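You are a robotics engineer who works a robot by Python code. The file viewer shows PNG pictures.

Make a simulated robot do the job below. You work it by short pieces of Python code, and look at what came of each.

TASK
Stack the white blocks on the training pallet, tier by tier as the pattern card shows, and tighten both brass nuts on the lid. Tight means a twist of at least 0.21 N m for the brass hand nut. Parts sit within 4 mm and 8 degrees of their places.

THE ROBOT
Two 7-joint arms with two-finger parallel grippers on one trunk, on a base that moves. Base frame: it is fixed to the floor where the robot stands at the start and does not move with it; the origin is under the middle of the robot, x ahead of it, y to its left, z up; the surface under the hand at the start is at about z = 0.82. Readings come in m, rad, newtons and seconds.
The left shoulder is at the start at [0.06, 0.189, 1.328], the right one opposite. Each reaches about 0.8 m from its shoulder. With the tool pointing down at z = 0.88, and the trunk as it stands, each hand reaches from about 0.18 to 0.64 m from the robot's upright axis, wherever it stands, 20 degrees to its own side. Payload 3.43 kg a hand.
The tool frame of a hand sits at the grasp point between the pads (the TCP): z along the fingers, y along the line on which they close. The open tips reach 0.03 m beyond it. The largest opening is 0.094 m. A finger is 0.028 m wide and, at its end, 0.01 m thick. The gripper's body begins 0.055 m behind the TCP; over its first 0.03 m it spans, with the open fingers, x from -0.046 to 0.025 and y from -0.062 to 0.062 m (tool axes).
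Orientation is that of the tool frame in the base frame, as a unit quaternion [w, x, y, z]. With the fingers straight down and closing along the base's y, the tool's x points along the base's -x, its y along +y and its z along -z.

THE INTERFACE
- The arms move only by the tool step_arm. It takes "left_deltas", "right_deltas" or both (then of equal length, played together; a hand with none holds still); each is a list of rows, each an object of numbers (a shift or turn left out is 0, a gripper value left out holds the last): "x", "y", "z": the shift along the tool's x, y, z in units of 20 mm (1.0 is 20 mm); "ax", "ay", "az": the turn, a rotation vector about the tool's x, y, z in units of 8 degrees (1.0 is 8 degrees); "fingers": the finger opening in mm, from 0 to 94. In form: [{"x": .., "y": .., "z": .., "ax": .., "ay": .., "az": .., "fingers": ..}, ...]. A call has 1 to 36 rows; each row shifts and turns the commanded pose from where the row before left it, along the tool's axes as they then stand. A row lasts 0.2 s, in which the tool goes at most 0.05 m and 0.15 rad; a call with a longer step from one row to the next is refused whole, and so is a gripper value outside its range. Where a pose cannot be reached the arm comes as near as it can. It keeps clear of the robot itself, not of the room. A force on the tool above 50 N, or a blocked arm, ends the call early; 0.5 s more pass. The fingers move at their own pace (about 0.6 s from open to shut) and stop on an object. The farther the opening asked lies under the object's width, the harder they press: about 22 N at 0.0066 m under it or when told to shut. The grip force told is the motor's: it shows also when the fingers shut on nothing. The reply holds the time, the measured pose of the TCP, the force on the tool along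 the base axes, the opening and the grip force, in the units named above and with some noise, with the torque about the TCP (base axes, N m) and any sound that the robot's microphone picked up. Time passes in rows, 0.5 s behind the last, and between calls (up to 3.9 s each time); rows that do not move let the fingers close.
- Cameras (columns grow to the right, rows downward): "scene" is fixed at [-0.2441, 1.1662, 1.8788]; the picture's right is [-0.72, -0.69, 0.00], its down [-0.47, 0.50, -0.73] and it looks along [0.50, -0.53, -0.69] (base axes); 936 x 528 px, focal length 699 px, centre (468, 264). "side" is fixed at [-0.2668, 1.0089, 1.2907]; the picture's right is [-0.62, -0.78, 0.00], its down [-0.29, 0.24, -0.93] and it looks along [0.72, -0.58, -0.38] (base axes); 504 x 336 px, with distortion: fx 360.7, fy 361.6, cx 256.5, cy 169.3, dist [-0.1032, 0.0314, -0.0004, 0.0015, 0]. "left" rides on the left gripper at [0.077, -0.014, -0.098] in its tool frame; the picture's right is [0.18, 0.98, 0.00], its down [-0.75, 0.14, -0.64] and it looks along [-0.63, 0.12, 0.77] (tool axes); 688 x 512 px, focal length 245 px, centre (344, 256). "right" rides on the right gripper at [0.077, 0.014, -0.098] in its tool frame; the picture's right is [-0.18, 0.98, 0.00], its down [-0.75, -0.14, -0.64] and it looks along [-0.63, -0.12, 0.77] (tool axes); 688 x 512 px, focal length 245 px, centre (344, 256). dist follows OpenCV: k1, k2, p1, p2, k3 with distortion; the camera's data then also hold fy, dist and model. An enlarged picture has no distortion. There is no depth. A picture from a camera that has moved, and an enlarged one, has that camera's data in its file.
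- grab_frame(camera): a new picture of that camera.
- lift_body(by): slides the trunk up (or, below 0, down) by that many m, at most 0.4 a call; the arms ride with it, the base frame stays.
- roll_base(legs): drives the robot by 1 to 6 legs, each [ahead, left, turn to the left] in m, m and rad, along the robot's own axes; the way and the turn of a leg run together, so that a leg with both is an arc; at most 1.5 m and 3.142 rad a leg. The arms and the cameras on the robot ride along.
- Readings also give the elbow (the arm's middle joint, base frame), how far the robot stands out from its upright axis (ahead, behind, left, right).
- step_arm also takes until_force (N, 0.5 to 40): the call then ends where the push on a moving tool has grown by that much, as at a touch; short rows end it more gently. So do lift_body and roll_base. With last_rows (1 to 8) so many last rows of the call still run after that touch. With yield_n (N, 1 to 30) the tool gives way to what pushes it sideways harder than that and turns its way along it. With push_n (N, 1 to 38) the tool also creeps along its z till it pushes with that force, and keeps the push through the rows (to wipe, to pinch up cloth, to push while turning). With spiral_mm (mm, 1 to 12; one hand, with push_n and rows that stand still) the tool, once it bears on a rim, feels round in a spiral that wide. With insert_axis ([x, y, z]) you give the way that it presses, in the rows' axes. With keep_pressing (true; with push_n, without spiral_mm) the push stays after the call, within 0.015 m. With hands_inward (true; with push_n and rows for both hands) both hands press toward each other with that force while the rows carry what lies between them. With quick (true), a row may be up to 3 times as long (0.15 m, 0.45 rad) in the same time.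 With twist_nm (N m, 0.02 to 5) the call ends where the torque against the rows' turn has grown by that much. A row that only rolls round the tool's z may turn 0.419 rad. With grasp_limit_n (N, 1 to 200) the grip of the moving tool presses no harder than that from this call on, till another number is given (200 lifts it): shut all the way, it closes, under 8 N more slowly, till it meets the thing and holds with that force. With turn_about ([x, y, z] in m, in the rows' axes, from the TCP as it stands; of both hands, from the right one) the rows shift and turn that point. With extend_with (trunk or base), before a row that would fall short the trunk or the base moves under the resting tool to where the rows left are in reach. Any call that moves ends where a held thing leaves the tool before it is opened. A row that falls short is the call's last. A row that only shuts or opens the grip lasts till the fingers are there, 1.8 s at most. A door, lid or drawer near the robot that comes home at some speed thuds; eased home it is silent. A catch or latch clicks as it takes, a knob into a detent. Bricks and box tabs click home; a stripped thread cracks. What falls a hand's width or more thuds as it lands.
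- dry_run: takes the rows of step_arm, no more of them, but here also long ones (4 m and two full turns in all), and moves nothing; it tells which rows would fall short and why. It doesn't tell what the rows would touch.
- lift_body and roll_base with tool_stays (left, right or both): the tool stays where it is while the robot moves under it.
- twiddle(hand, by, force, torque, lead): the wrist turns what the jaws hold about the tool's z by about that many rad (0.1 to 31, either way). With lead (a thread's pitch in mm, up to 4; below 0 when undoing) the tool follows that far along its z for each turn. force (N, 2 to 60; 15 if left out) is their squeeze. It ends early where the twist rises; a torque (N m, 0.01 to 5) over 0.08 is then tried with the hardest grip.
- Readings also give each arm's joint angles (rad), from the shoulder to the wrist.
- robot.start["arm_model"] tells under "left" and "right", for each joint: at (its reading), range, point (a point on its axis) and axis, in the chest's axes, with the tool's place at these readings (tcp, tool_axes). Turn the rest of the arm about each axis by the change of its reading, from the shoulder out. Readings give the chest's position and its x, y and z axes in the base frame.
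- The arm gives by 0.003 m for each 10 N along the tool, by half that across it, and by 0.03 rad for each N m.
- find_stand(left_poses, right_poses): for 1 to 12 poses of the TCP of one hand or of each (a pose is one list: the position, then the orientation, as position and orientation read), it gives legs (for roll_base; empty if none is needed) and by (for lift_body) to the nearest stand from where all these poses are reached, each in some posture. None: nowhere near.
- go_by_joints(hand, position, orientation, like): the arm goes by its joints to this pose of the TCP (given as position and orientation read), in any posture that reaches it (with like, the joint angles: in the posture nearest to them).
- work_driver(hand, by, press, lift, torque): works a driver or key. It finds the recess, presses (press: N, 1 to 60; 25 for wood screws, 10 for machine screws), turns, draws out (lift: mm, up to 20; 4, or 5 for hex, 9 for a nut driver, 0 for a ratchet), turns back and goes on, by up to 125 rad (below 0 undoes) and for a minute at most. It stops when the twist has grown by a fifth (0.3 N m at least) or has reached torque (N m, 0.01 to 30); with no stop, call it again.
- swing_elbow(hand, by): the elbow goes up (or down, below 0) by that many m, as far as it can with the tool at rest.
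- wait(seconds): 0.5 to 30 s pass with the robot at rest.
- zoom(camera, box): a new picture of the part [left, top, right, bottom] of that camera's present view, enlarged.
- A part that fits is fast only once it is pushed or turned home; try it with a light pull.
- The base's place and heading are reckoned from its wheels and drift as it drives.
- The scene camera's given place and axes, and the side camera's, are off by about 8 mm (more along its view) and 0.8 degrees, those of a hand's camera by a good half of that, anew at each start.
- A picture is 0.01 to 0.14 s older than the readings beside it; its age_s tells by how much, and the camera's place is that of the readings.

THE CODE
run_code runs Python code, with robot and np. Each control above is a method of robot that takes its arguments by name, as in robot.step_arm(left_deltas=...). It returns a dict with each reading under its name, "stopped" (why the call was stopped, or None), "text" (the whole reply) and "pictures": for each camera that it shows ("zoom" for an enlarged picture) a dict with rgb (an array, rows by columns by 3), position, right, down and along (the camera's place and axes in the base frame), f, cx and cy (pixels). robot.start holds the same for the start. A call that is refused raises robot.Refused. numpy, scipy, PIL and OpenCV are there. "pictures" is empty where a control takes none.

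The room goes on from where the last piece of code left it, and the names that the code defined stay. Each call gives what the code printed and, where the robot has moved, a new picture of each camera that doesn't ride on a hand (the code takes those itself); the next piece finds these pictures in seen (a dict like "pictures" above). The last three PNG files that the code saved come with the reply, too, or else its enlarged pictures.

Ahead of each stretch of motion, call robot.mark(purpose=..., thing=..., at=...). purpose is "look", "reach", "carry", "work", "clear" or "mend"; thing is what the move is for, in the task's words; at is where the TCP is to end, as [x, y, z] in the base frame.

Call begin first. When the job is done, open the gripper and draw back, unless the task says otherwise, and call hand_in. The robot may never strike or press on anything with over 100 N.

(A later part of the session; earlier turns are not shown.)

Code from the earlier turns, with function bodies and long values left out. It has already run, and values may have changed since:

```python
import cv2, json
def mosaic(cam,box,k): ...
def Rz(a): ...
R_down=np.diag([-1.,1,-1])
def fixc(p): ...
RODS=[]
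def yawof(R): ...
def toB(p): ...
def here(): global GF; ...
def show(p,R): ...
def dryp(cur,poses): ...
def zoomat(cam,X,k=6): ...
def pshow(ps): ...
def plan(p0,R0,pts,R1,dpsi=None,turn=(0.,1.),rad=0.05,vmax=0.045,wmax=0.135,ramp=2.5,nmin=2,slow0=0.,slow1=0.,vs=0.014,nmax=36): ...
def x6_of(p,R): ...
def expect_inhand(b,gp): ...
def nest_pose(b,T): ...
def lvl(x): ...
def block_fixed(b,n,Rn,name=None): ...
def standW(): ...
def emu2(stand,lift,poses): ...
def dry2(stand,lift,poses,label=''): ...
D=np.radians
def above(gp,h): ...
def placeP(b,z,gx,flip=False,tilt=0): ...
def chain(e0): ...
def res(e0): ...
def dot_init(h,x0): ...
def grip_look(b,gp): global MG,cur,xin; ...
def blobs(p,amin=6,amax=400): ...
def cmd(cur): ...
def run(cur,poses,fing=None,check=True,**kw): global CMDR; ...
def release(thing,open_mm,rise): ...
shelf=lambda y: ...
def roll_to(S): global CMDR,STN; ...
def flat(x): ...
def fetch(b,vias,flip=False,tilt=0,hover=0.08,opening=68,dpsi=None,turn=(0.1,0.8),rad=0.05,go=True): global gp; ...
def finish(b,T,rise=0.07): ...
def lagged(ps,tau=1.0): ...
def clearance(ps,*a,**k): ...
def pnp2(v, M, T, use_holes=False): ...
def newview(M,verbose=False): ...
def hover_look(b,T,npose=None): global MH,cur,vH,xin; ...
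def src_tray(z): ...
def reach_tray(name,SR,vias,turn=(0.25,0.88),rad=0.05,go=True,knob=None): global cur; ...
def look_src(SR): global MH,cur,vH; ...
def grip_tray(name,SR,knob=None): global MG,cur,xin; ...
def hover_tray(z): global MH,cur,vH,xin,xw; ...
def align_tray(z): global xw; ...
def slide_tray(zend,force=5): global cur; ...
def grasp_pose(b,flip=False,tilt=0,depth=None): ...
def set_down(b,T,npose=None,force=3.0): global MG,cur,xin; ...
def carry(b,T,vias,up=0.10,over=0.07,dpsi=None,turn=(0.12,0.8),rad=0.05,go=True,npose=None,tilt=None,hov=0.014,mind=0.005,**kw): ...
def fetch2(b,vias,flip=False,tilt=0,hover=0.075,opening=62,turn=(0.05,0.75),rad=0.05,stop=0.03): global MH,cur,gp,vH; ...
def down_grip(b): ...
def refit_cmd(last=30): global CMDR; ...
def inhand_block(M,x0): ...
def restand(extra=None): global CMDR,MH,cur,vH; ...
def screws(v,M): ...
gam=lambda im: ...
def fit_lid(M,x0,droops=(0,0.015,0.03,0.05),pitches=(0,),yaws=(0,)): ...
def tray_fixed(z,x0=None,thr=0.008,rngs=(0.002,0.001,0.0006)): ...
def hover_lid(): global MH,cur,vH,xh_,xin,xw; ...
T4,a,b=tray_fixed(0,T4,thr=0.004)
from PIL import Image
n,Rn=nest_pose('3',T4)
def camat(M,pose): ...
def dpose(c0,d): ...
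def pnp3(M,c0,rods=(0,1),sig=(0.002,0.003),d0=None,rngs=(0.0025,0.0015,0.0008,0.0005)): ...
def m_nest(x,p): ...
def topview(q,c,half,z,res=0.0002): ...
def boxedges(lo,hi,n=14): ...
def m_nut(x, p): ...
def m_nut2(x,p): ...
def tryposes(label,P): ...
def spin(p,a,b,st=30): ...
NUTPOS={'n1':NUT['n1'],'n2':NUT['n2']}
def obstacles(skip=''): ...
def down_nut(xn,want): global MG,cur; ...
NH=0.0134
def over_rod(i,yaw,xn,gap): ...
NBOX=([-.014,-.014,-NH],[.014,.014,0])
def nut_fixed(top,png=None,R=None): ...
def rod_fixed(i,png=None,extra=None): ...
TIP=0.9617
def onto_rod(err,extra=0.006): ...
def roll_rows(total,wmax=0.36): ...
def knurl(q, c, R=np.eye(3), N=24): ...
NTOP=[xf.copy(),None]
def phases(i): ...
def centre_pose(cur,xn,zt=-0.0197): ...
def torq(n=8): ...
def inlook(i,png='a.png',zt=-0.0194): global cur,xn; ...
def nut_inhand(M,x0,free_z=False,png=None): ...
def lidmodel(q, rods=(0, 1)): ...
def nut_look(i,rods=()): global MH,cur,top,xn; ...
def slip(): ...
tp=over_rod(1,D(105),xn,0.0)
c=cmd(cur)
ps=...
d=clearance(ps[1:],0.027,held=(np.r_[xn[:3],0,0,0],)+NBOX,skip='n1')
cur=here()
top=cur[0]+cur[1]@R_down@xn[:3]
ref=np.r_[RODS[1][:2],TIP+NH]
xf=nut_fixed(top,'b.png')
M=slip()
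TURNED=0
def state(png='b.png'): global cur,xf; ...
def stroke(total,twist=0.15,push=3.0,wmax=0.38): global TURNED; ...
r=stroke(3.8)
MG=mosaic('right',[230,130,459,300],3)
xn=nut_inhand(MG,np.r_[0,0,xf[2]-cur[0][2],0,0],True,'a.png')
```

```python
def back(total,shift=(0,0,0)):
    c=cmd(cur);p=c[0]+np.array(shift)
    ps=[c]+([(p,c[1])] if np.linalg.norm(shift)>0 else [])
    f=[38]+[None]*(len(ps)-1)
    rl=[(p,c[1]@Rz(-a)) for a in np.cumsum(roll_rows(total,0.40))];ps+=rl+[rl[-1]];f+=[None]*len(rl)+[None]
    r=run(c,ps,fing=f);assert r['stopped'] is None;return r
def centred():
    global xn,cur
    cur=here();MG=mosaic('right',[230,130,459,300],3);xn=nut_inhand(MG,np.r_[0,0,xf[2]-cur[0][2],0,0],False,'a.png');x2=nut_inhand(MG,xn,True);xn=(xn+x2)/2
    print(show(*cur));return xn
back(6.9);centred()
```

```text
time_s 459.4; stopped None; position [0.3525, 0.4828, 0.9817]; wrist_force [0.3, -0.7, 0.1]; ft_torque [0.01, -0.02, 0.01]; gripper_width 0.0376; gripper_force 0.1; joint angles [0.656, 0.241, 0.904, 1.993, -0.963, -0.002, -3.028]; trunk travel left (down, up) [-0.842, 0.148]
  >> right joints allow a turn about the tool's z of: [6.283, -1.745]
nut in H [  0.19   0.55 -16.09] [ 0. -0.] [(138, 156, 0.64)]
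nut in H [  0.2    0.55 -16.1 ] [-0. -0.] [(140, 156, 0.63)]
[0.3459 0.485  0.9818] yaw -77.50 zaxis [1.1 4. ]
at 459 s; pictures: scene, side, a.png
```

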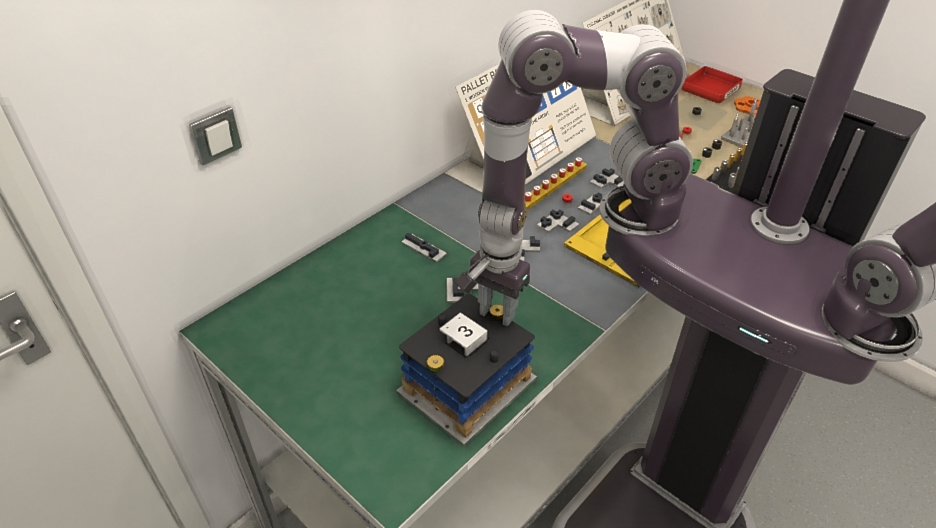

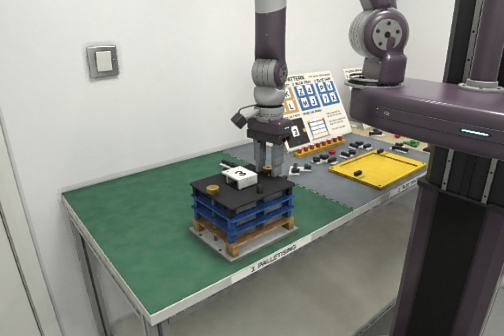

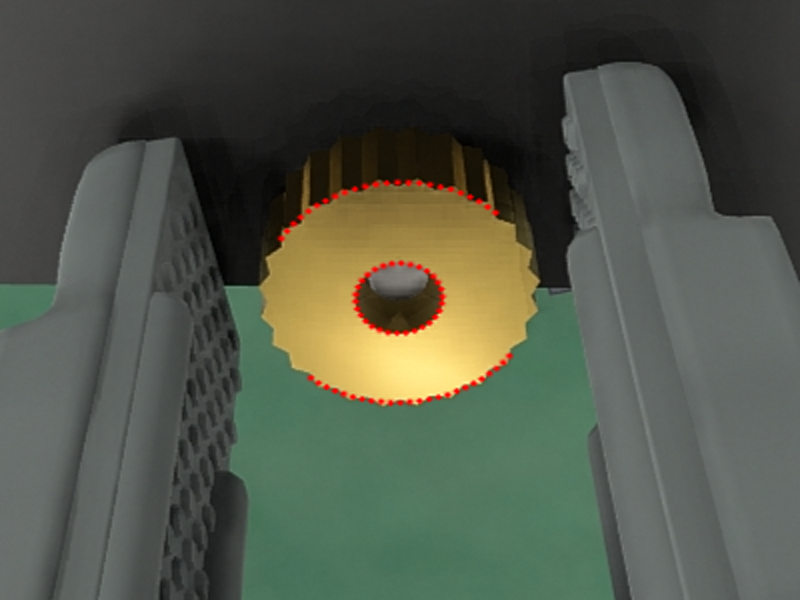

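```python
def grip_stroke(total,dz=0.0,twist=0.15,wmax=0.38):
    global TURNED
    c=cmd(cur);p=c[0]+cur[1]@R_down@[xn[0],xn[1],0]+[0,0,dz]
    run(c,[(p,c[1]),(p,c[1])],fing=[None,0])
    c=(p,c[1]);ps=[(p,c[1]@Rz(a)) for a in np.cumsum(roll_rows(total,wmax))]
    r=run(c,ps,twist_nm=twist);TURNED+=total;return r
r=grip_stroke(6.9);state()
assert r['stopped'] is None
back(6.9);state();centred()
```

```text
time_s 460.2; stopped None; position [0.353, 0.4828, 0.9814]; wrist_force [-3.0, -1.1, 0.0]; ft_torque [0.0, 0.07, -0.04]; gripper_width 0.0271; gripper_force 21.8; joint angles [0.66, 0.248, 0.895, 1.995, -0.965, -0.002, -3.03]; trunk travel left (down, up) [-0.842, 0.148]
  >> right joints allow a turn about the tool's z of: [6.283, -1.745]
time_s 464.8; stopped None; position [0.3525, 0.4837, 0.981]; wrist_force [-1.6, -0.1, 0.0]; ft_torque [0.03, -0.02, 0.06]; gripper_width 0.0271; gripper_force 21.7; joint angles [0.663, 0.527, 0.501, 2.244, -0.031, -0.131, 2.934]; trunk travel left (down, up) [-0.842, 0.148]
  >> right joints allow a turn about the tool's z of: [0.0, -6.283]
[0.3462 0.486  0.9812] yaw -112.79 zaxis [-1.9  2.7]
fixed cams: nut top [0.347  0.486  0.9642] vs guess [-0.11  0.11 -0.01] [(35, 136, 0.56), (33, 136, 0.52)]
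turned 10.7 nut top 0.9642 left (rad) 15.4
time_s 469.8; stopped None; position [0.3537, 0.4843, 0.9831]; wrist_force [0.3, 0.5, 0.7]; ft_torque [0.0, -0.02, 0.0]; gripper_width 0.0384; gripper_force 0.2; joint angles [0.658, 0.258, 0.866, 2.018, -1.424, -0.003, -2.573]; trunk travel left (down, up) [-0.842, 0.148]
  >> right joints allow a turn about the tool's z of: [6.283, -1.745]
[0.3467 0.4869 0.9827] yaw -77.45 zaxis [-0.2  0.7]
fixed cams: nut top [0.3469 0.4861 0.9642] vs guess [-0.17  0.24  0.08] [(106, 136, 0.51), (96, 136, 0.42)]
turned 10.7 nut top 0.9642 left (rad) 15.8
nut in H [  0.77  -0.04 -18.4 ] [-0.01 -0.02] [(133, 156, 0.66)]
nut in H [  0.39   0.01 -17.86] [-0.02 -0.02] [(142, 156, 0.72)]
[0.3467 0.4869 0.9827] yaw -77.45 zaxis [-0.2  0.7]
at 470 s; pictures: scene, side, b.png, a.png
```

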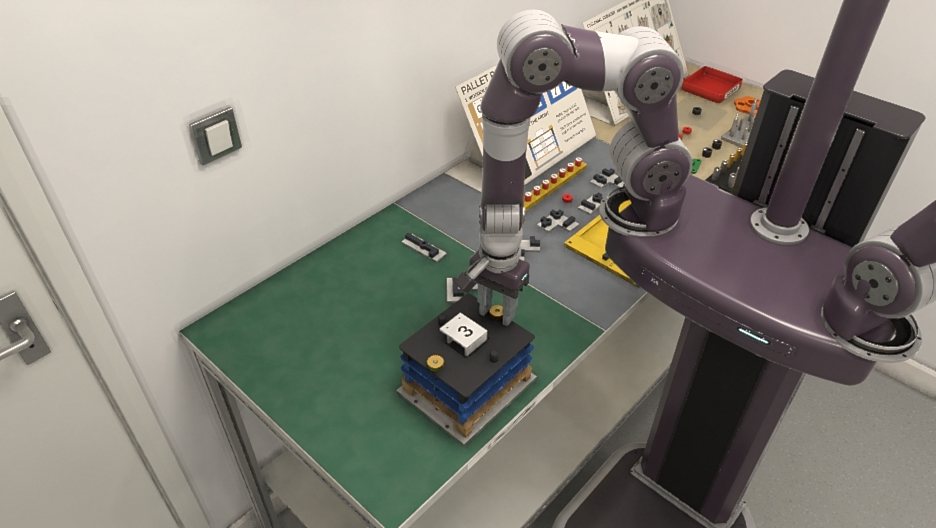

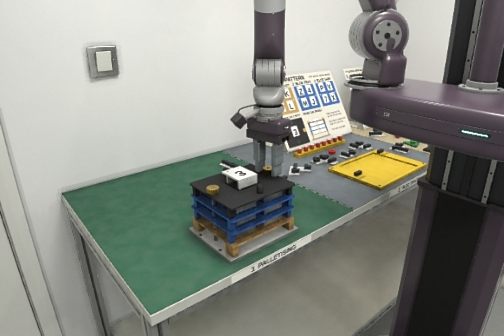

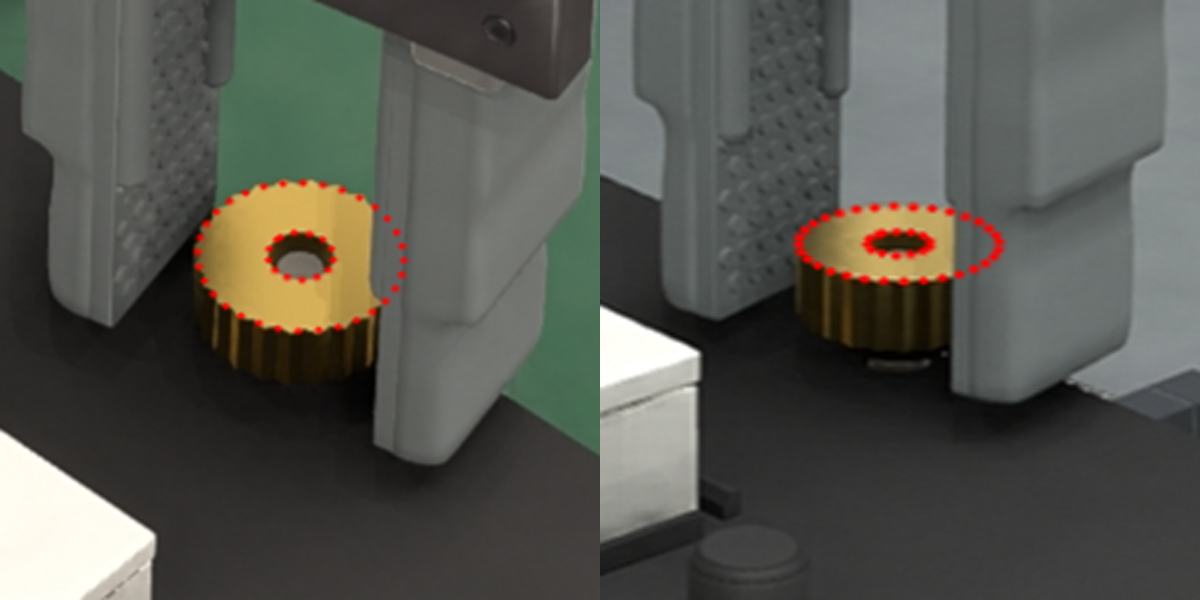

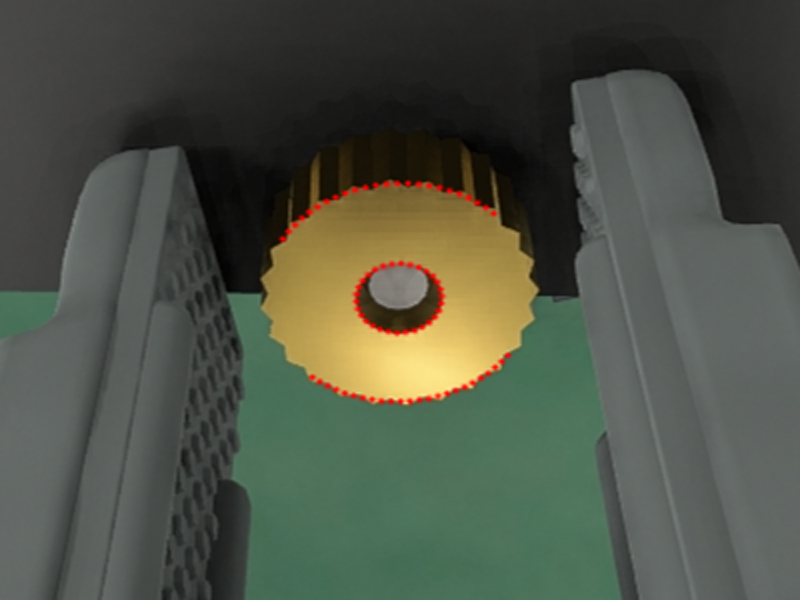

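```python
r=grip_stroke(6.5,dz=-0.0008);assert r['stopped'] is None
back(5.2);state();centred()
r=grip_stroke(5.2,dz=-(cur[0][2]-0.9815) if abs(cur[0][2]-0.9815)>0.0007 else 0);assert r['stopped'] is None
back(4.7);state();centred()
```

```text
time_s 470.5; stopped None; position [0.3537, 0.4839, 0.9826]; wrist_force [-0.4, 0.8, 0.6]; ft_torque [0.0, 0.0, -0.01]; gripper_width 0.0267; gripper_force 21.8; joint angles [0.661, 0.258, 0.869, 2.014, -1.424, -0.003, -2.573]; trunk travel left (down, up) [-0.842, 0.148]
  >> right joints allow a turn about the tool's z of: [6.283, -1.745]
time_s 475.3; stopped None; position [0.3543, 0.4817, 0.9801]; wrist_force [-1.7, 0.2, 0.2]; ft_torque [0.05, -0.01, -0.05]; gripper_width 0.0254; gripper_force 21.2; joint angles [0.66, 0.496, 0.555, 2.213, -0.003, -0.129, 2.515]; trunk travel left (down, up) [-0.842, 0.148]
  >> right joints allow a turn about the tool's z of: [0.349, -6.283]
time_s 479.3; stopped None; position [0.3537, 0.4822, 0.9825]; wrist_force [0.3, 0.1, 0.8]; ft_torque [0.01, 0.01, -0.03]; gripper_width 0.0382; gripper_force 0.0; joint angles [0.668, 0.262, 0.869, 2.012, -0.841, -0.005, -1.862]; trunk travel left (down, up) [-0.842, 0.148]
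  >> right joints allow a turn about the tool's z of: [5.585, -3.142]
[0.3478 0.4846 0.9821] yaw -151.95 zaxis [-2.1  3.8]
fixed cams: nut top [0.3467 0.486  0.9631] vs guess [-0.37  0.16  0.22] [(25, 136, 0.74), (35, 136, 0.4)]
turned 17.2 nut top 0.9631 left (rad) 10.0
nut in H [  0.2   -0.9  -18.99] [-0.01  0.03] [(135, 156, 0.64)]
nut in H [  0.35  -0.92 -19.2 ] [-0.01  0.03] [(141, 156, 0.66)]
[0.3478 0.4846 0.9821] yaw -151.95 zaxis [-2.1  3.8]
time_s 480.6; stopped None; position [0.353, 0.4824, 0.9833]; wrist_force [2.7, 0.1, 1.5]; ft_torque [0.04, -0.08, 0.05]; gripper_width 0.0268; gripper_force 22.3; joint angles [0.661, 0.255, 0.876, 2.011, -0.836, -0.003, -1.857]; trunk travel left (down, up) [-0.842, 0.148]
  >> right joints allow a turn about the tool's z of: [5.585, -3.142]
time_s 484.3; stopped None; position [0.3528, 0.4814, 0.9826]; wrist_force [0.7, -1.2, 0.6]; ft_torque [-0.06, 0.0, 0.02]; gripper_width 0.0265; gripper_force 22.0; joint angles [0.66, 0.483, 0.581, 2.192, -0.037, -0.119, 2.546]; trunk travel left (down, up) [-0.842, 0.148]
  >> right joints allow a turn about the tool's z of: [0.349, -6.283]
time_s 487.9; stopped None; position [0.3526, 0.4831, 0.9818]; wrist_force [-0.1, 0.3, -0.2]; ft_torque [-0.01, -0.01, 0.0]; gripper_width 0.0377; gripper_force 0.0; joint angles [0.658, 0.253, 0.909, 1.981, -0.965, -0.005, -1.236]; trunk travel left (down, up) [-0.845, 0.145]
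  >> right joints allow a turn about the tool's z of: [6.283, -3.665]
[0.3461 0.4862 0.9826] yaw 179.78 zaxis [-4.5  2. ]
fixed cams: nut top [0.3469 0.4859 0.9619] vs guess [-0.21  0.04  0.03] [(64, 136, 0.45), (100, 136, 0.29)]
turned 22.4 nut top 0.9619 left (rad) 3.9
nut in H [ -0.64   0.59 -20.68] [ 0.01 -0.  ] [(136, 156, 0.63)]
nut in H [ -0.79   0.61 -20.47] [0.02 0.01] [(139, 156, 0.62)]
[0.3461 0.4862 0.9826] yaw 179.78 zaxis [-4.5  2. ]
at 488 s; pictures: scene, side, b.png, a.png
```

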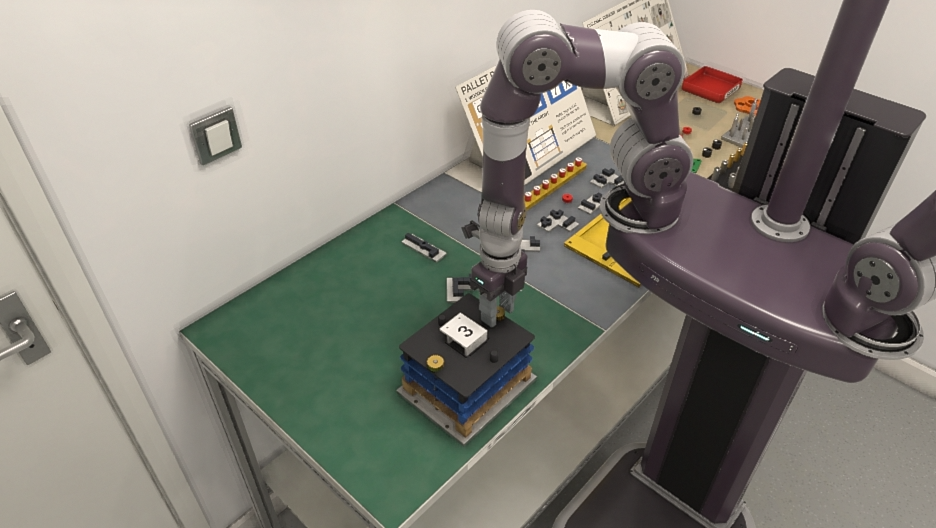

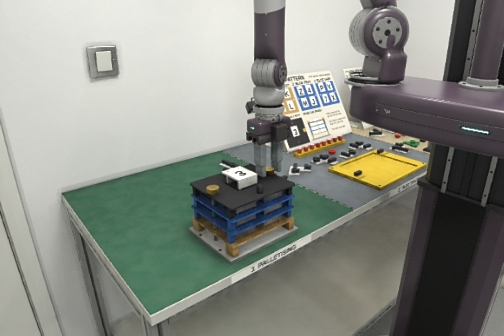

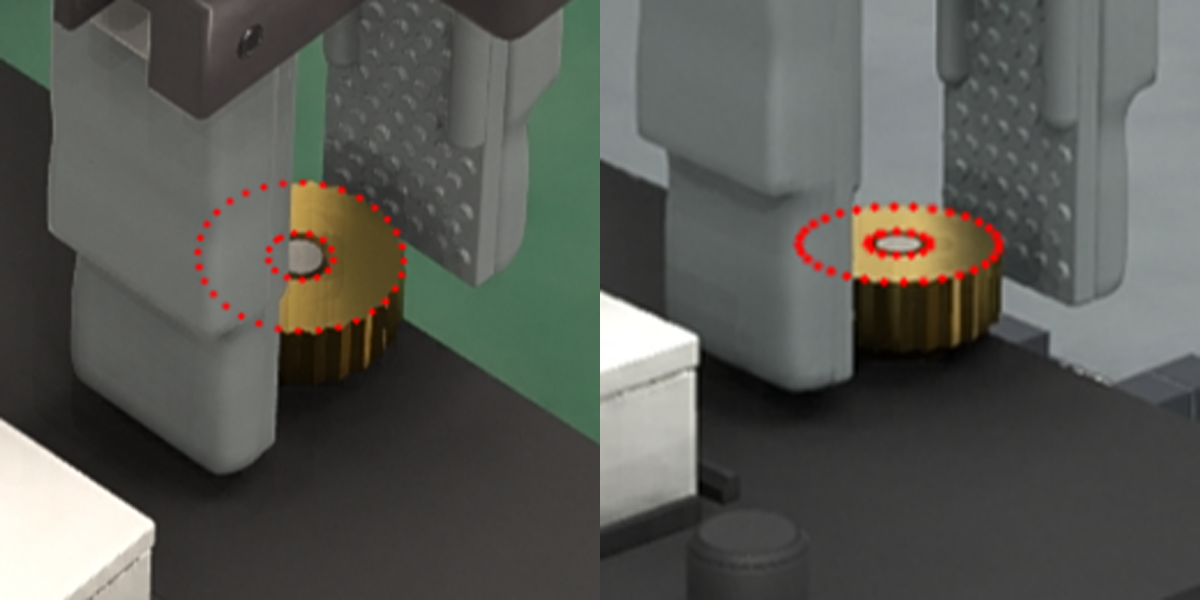

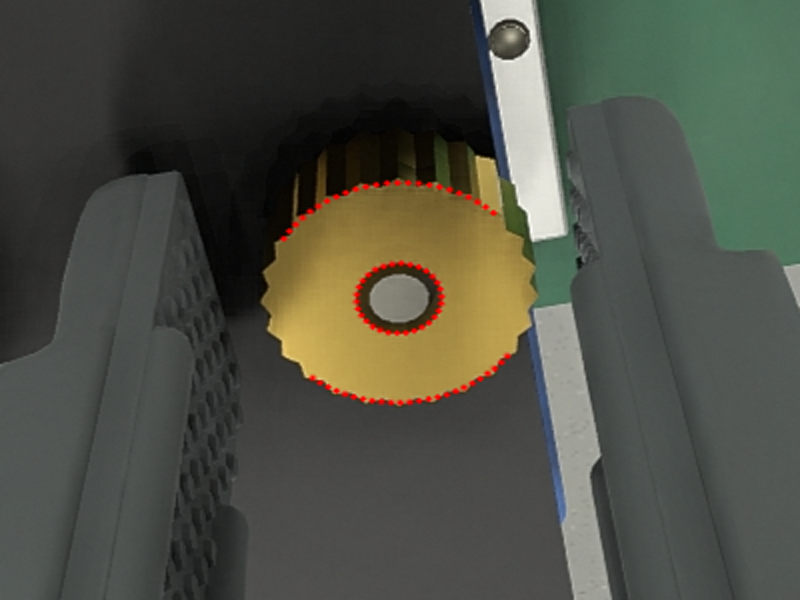

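```python
c=cmd(cur);p=c[0]+cur[1]@R_down@[xn[0],xn[1],0]+[0,0,-0.002]
run(c,[(p,c[1]),(p,c[1])],fing=[None,0]);c=(p,c[1]);y0=yawof(here()[1])
st=[0.1,0.2,0.28,0.3,0.3,0.3,0.28,0.24,0.2,0.16,0.13,0.11]+[0.09]*24;print(sum(st))
r=run(c,[(p,c[1]@Rz(a)) for a in np.cumsum(st)],twist_nm=0.15)
cur=here();TURNED+=(y0-yawof(cur[1]))%(2*np.pi);state();NTOP[1]=np.r_[0.347,0.486,0.9611]
inlook(1)
```

```text
time_s 488.6; stopped None; position [0.3544, 0.4826, 0.9801]; wrist_force [0.2, 0.6, 0.9]; ft_torque [0.01, 0.04, 0.0]; gripper_width 0.0266; gripper_force 21.9; joint angles [0.665, 0.257, 0.922, 1.969, -0.963, -0.005, -1.232]; trunk travel left (down, up) [-0.845, 0.145]
  >> right joints allow a turn about the tool's z of: [6.283, -3.665]
4.76
time_s 493.2; stopped stopped in row 18 (right hand): the torque grew by the amount asked; the commanded pose is now the measured one; position [0.3532, 0.4822, 0.9791]; wrist_force [0.0, 0.2, 1.2]; ft_torque [0.0, 0.02, -0.02]; gripper_width 0.027; gripper_force 22.0; joint angles [0.66, 0.421, 0.688, 2.122, -0.005, -0.091, 0.86]; trunk travel left (down, up) [-0.845, 0.145]
  >> right joints allow a turn about the tool's z of: [4.887, -6.283]
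  >> stopped in row 18 (right hand): the torque grew by the amount asked; the commanded pose is now the measured one
[0.3469 0.4852 0.9794] yaw 4.73 zaxis [1.8 1.2]
fixed cams: nut top [0.3468 0.486  0.9613] vs guess [-0.25  0.1   0.02] [(42, 136, 0.49), (59, 136, 0.33)]
turned 25.44 nut top 0.9613 left (rad) 0.8
nut in H [  0.48  -0.01 -19.4 ] [ 0.   -0.54] [(133, 156, 0.62)]
[0.3469 0.4852 0.9794] yaw 4.73 zaxis [1.8 1.2] knurl in hand (3.7, 0.056) world by hand 8.43 scene (12.21, 0.004)
at 493 s; pictures: scene, side, b.png, a.png
```

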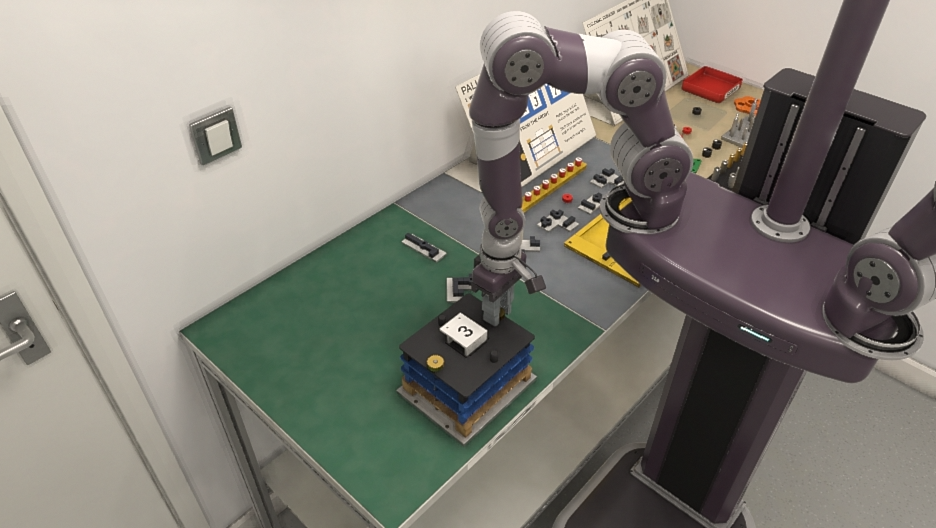

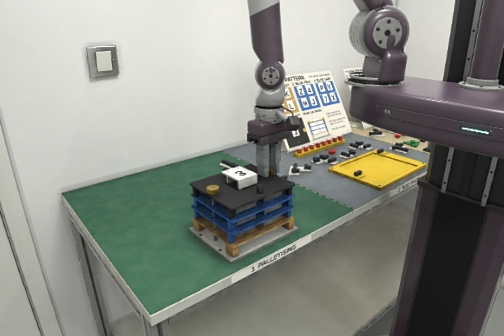

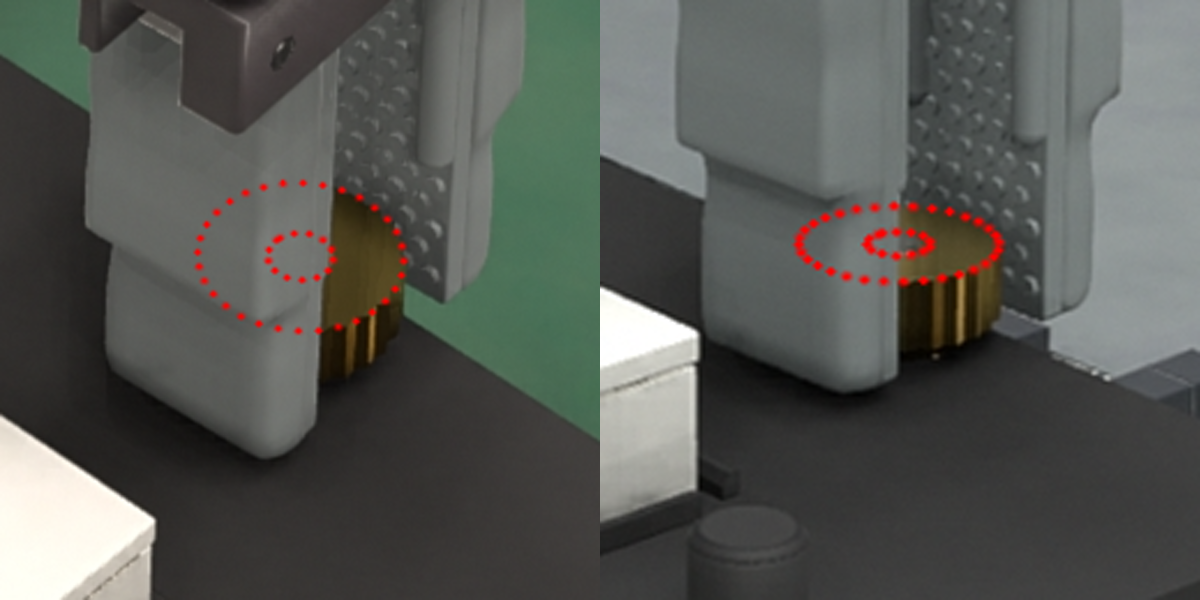

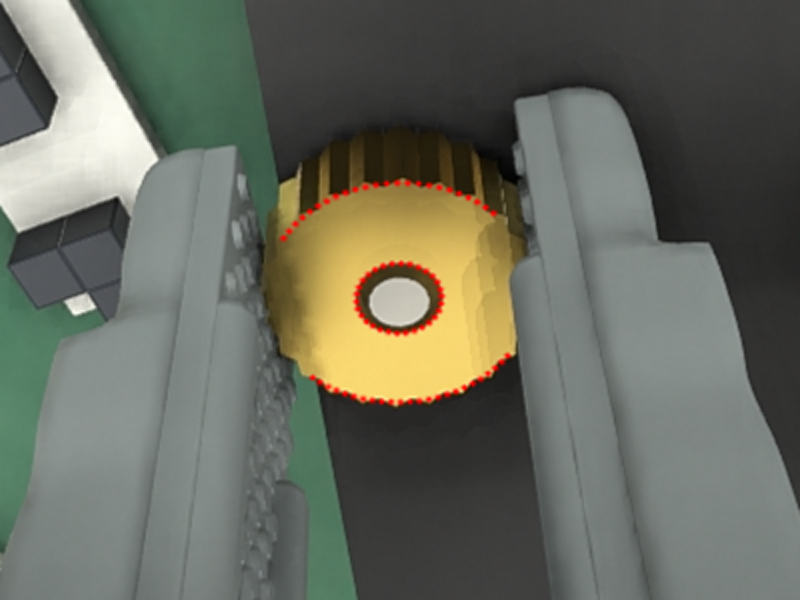

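```python
CMDR=cur[1].copy();c=cmd(cur);ps=[(c[0],c[1]@Rz(a)) for a in np.arange(1,31)*0.025]
r=run(c,ps,twist_nm=0.32);inlook(1,'b.png',-0.0187)
```

```text
time_s 501.6; stopped None; position [0.3534, 0.4822, 0.979]; wrist_force [1.2, -1.4, 0.1]; ft_torque [0.03, 0.0, 0.31]; gripper_width 0.0254; gripper_force 21.9; joint angles [0.663, 0.41, 0.719, 2.096, -0.026, -0.084, 1.616]; trunk travel left (down, up) [-0.845, 0.145]
  >> right joints allow a turn about the tool's z of: [4.189, -6.283]
nut in H [ -0.15   0.02 -18.7 ] [-0. -0.] [(131, 156, 0.62)]
[0.3471 0.485  0.9793] yaw -37.74 zaxis [-1.8 -0.9] knurl in hand (9.14, 0.11) world by hand 1.4 scene (1.11, 0.073)
at 502 s; pictures: scene, side, b.png
```

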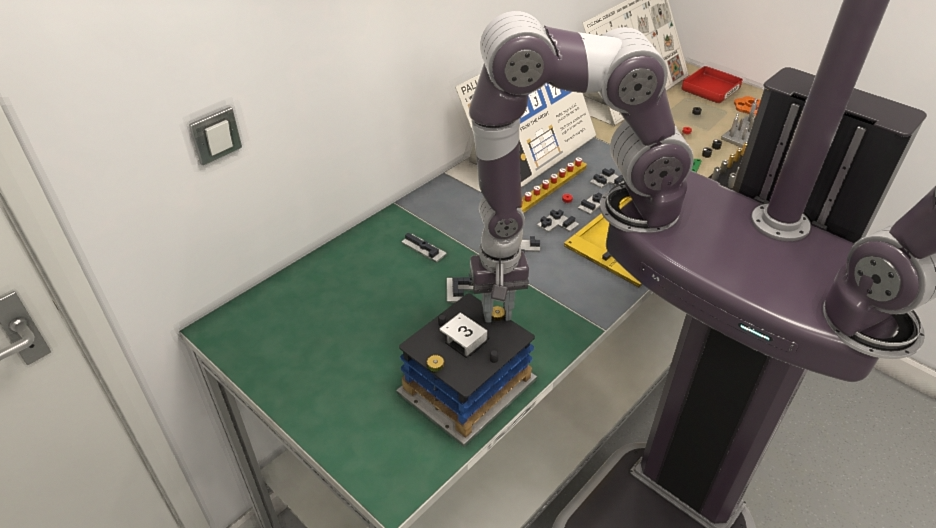

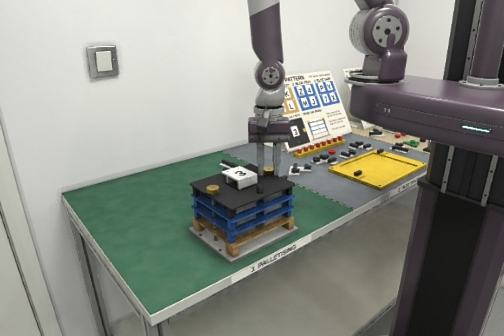

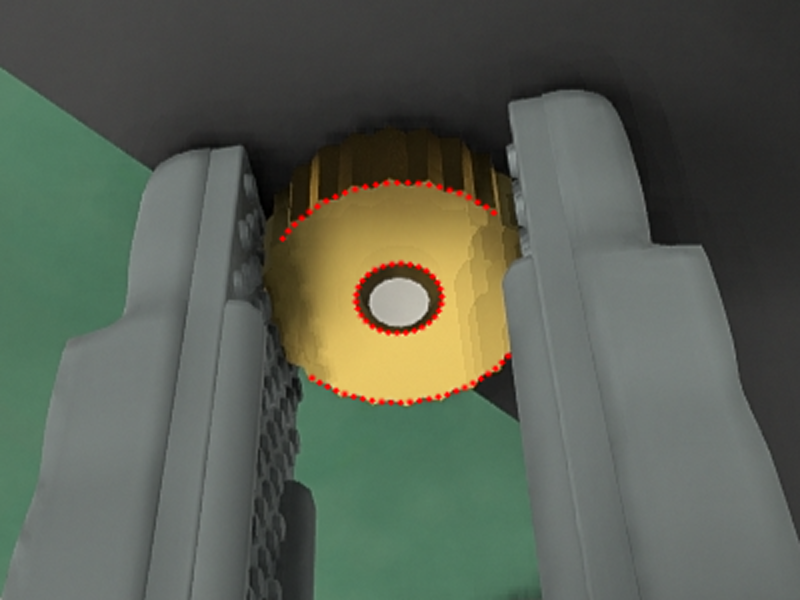

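```python
t=torq(6);inlook(1,'b.png',-0.0187)
```

```text
Tz [0.2  0.17 0.11 0.18 0.12 0.15] mean [ 0.035 -0.025  0.155] F [-1.33  0.67 -0.07] w 0.0254 22.4
nut in H [ -0.18   0.02 -18.7 ] [-0.   -0.02] [(138, 156, 0.67)]
[0.3459 0.4852 0.9791] yaw -38.09 zaxis [-1.1 -1.8] knurl in hand (9.17, 0.11) world by hand 1.08 scene (0.88, 0.079)
at 505 s; pictures: scene, side, b.png
```

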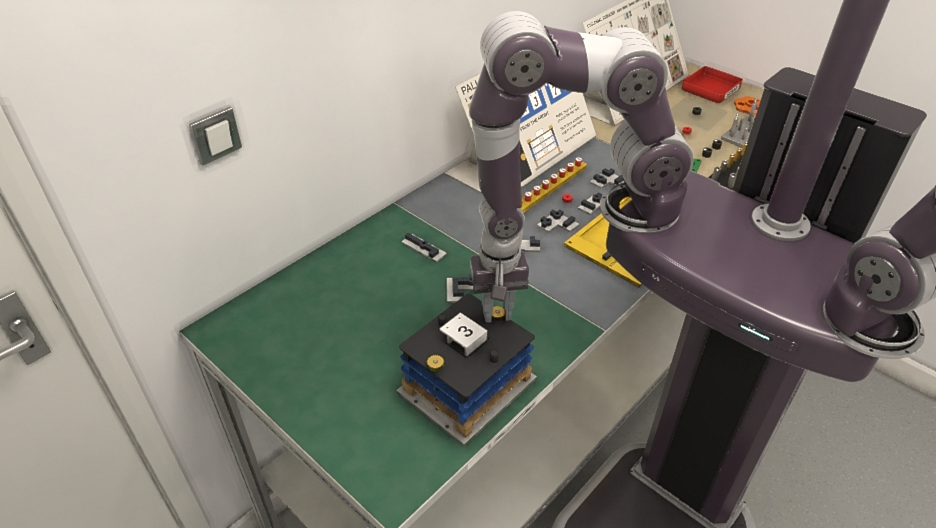

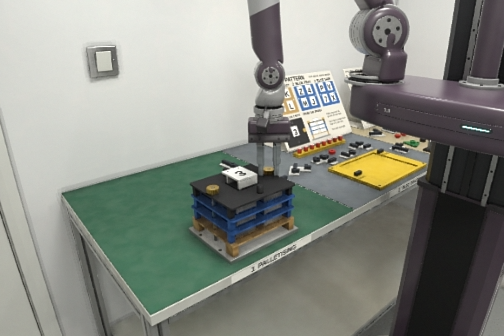

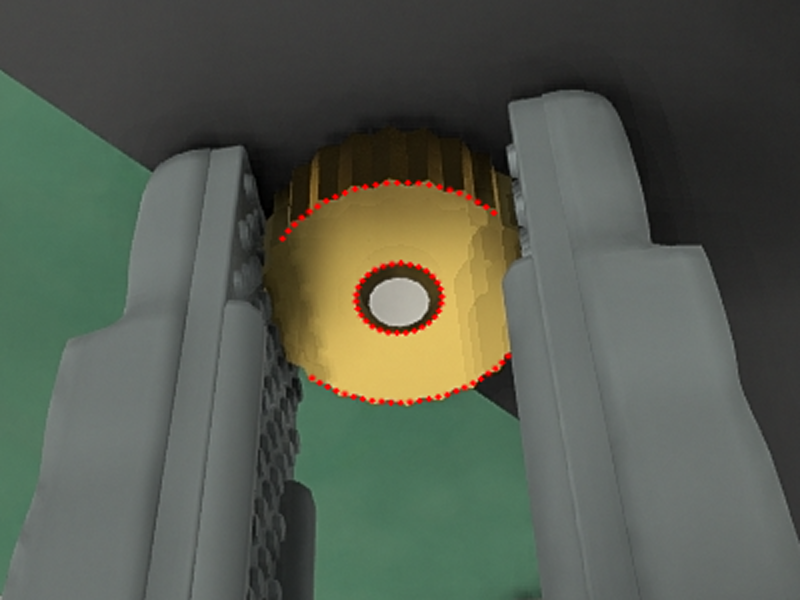

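```python
CMDR=cur[1].copy();c=cmd(cur);ps=[(c[0],c[1]@Rz(a)) for a in np.arange(1,15)*0.015]
r=run(c,ps,twist_nm=0.24);inlook(1,'b.png',-0.0187)
```

```text
time_s 506.4; stopped stopped in row 4 (right hand): the torque grew by the amount asked; the commanded pose is now the measured one; position [0.3535, 0.4821, 0.979]; wrist_force [-0.5, 1.7, 1.1]; ft_torque [-0.04, 0.08, 0.01]; gripper_width 0.0254; gripper_force 22.1; joint angles [0.661, 0.412, 0.719, 2.096, -0.014, -0.082, 1.649]; trunk travel left (down, up) [-0.848, 0.142]
  >> right joints allow a turn about the tool's z of: [4.189, -6.283]
  >> stopped in row 4 (right hand): the torque grew by the amount asked; the commanded pose is now the measured one
nut in H [ -0.24   0.02 -18.7 ] [-0.01 -0.02] [(136, 156, 0.67)]
[0.3467 0.4844 0.9789] yaw -40.17 zaxis [-0.9 -1.2] knurl in hand (9.48, 0.107) world by hand 14.31 scene (14.55, 0.075)
at 506 s; pictures: scene, side, b.png
```

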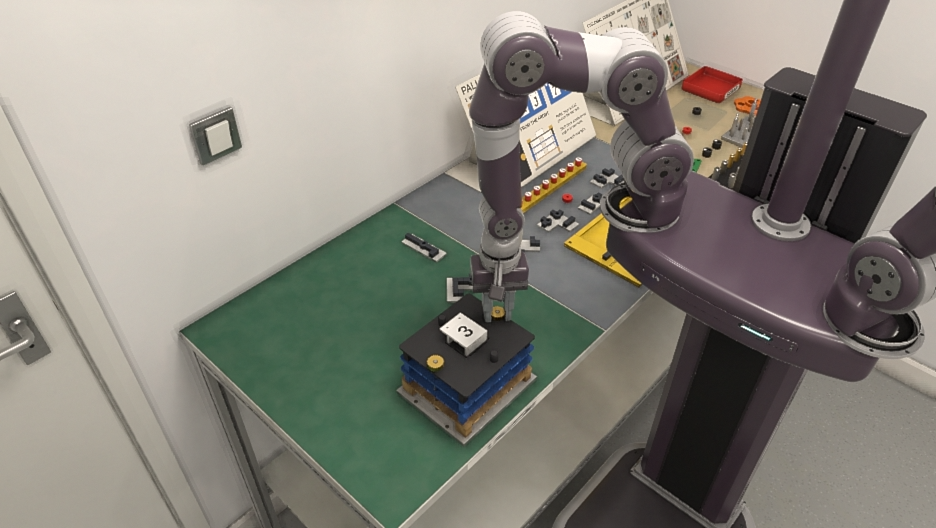

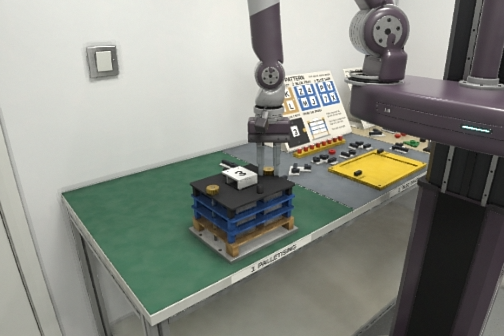

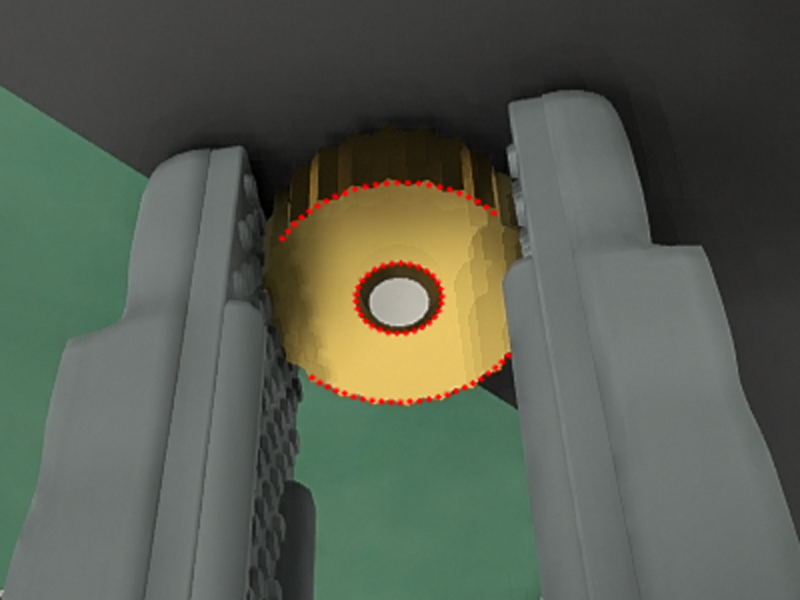

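```python
CMDR=cur[1].copy();c=cmd(cur);ps=[(c[0],c[1]@Rz(a)) for a in np.arange(1,17)*0.008]
r=run(c,ps,twist_nm=0.34);inlook(1,'b.png',-0.0187)
```

```text
time_s 508.1; stopped stopped in row 5 (right hand): the torque grew by the amount asked; the commanded pose is now the measured one; position [0.3535, 0.4821, 0.979]; wrist_force [0.0, 1.6, 0.9]; ft_torque [0.0, 0.08, 0.01]; gripper_width 0.0254; gripper_force 21.7; joint angles [0.661, 0.412, 0.719, 2.094, -0.009, -0.082, 1.662]; trunk travel left (down, up) [-0.848, 0.142]
  >> right joints allow a turn about the tool's z of: [4.189, -6.283]
  >> stopped in row 5 (right hand): the torque grew by the amount asked; the commanded pose is now the measured one
nut in H [ -0.3    0.03 -18.7 ] [-0.01 -0.02] [(136, 156, 0.63)]
[0.3464 0.485  0.9791] yaw -41.19 zaxis [-0.8 -1.6] knurl in hand (9.45, 0.103) world by hand 13.26 scene (13.81, 0.072)
at 508 s; pictures: scene, side, b.png
```

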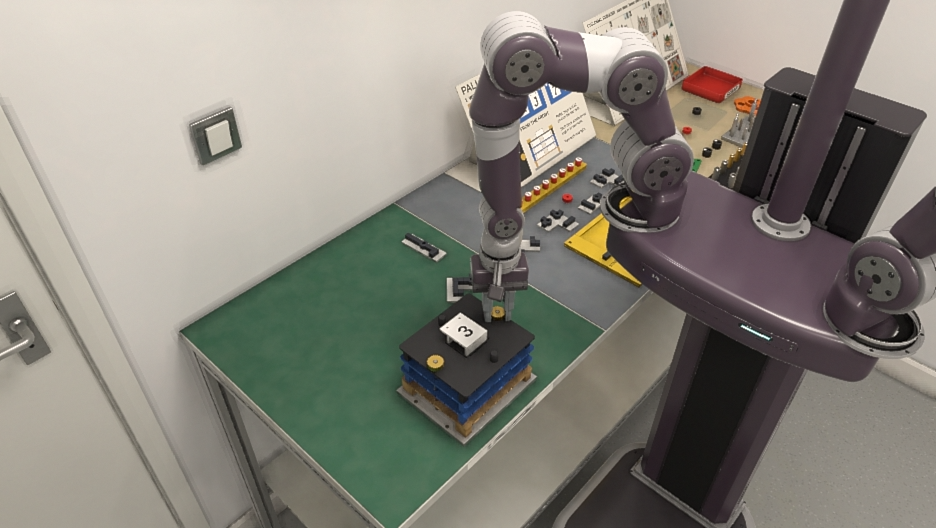

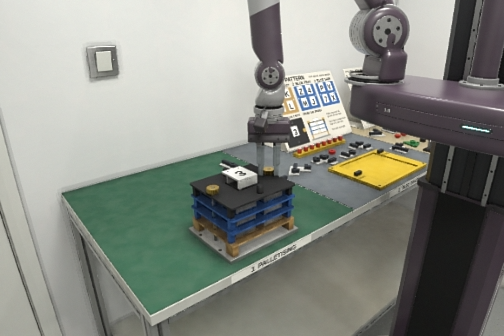

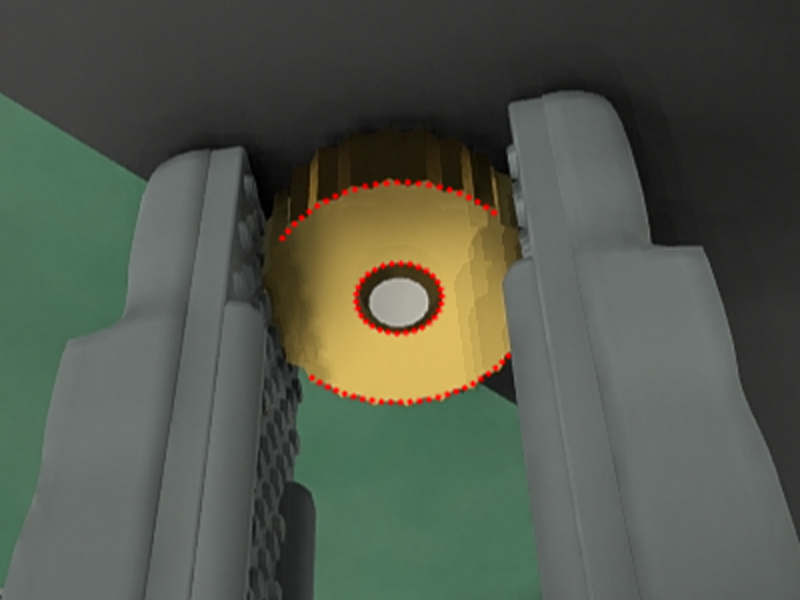

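```python
CMDR=cur[1].copy();c=cmd(cur);end=c[0]+[0.05,-0.055,0.10]
ps=plan(c[0],c[1],[c[0]+[0,0,0.055],end],c[1],rad=0.04,vmax=0.032,ramp=2.5,slow0=0.004)
NUTPOS['nR']=NTOP[1];clearance(ps[1:],0.044);print(dryp(c,ps));pshow(ps)
robot.mark(purpose='clear',thing='brass nut',at=toB(end))
r=run(c,[c]+ps,fing=[44]+[None]*3+[94]*(len(ps)-3))
x3=block_fixed('3',n,Rn)
for i in (0,1):
    nut_fixed(NTOP[i]);print(knurl(fixc(zoomat('scene',NTOP[i])),NTOP[i]))
xw,a,b=tray_fixed(0,T4,thr=0.004,rngs=(0.002,0.0012,0.0006))
X=np.array([[T4[0]+sx*0.1,T4[1]+sy*0.11,z] for sx in (-1,1) for sy in (-1,1) for z in (0.82,0.97)])
Image.fromarray(gam(zoomat('scene',X)['rgb'])).save('a.png');Image.fromarray(cv2.resize(gam(zoomat('side',X)['rgb']),None,fx=2,fy=2,interpolation=cv2.INTER_CUBIC)).save('b.png')
MH=mosaic('right',[0,0,688,400],2);Image.fromarray(gam(MH['rgb'])).save('c.png')
```

```text
clearance [('nR', np.float64(6.9), 'f1', 0.0), ('tray', np.float64(11.2), 'f1', 0.0), ('sides', np.float64(11.4), 'f2', 0.0), ('rods', np.float64(17.9), 'f1', 0.0)] rows 7
clearance [('nR', np.float64(6.8), 'f1', 0.25), ('tray', np.float64(11.2), 'f1', 0.0), ('sides', np.float64(11.4), 'f2', 0.0), ('rods', np.float64(17.8), 'f1', 0.25)] rows 10
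every row is in reach
    [0.346 0.485 0.981] -41.2
    [0.346 0.485 0.989] -41.2
    [0.347 0.484 1.005] -41.2
    [0.355 0.476 1.031] -41.2
    [0.37  0.459 1.054] -41.2
    [0.384 0.443 1.068] -41.2
    [0.393 0.433 1.076] -41.2
    [0.396 0.43  1.079] -41.2
time_s 510.6; stopped None; position [0.4031, 0.4252, 1.0799]; wrist_force [0.3, -0.2, -0.4]; ft_torque [-0.01, -0.05, 0.03]; gripper_width 0.0933; gripper_force 0.0; joint angles [0.986, 0.079, 0.559, 2.276, 0.009, 0.23, 1.321]; trunk travel left (down, up) [-0.848, 0.142]
  >> right joints allow a turn about the tool's z of: [1.571, -4.363]
3 fixed cams: off nest (mm) [0.13 0.62 0.12] deg [-0.01 -0.24 -0.3 ] [(99, 104, 0.35), (98, 104, 0.36)]
fixed cams: nut top [0.3426 0.6458 0.9612] vs guess [-0.03  0.01  0.05] [(116, 136, 0.54), (125, 136, 0.27)]
(0.56, 0.057)
fixed cams: nut top [0.347  0.486  0.9613] vs guess [-0.03 -0.01  0.17] [(124, 136, 0.52), (126, 136, 0.26)]
(13.5, 0.065)
tray [0.3448 0.566  0.9471] [ 1.7499 -0.0022  0.0734] [(86, 160, 0.41), (114, 160, 0.54)]
at 511 s; pictures: scene, side, a.png, b.png, c.png
```

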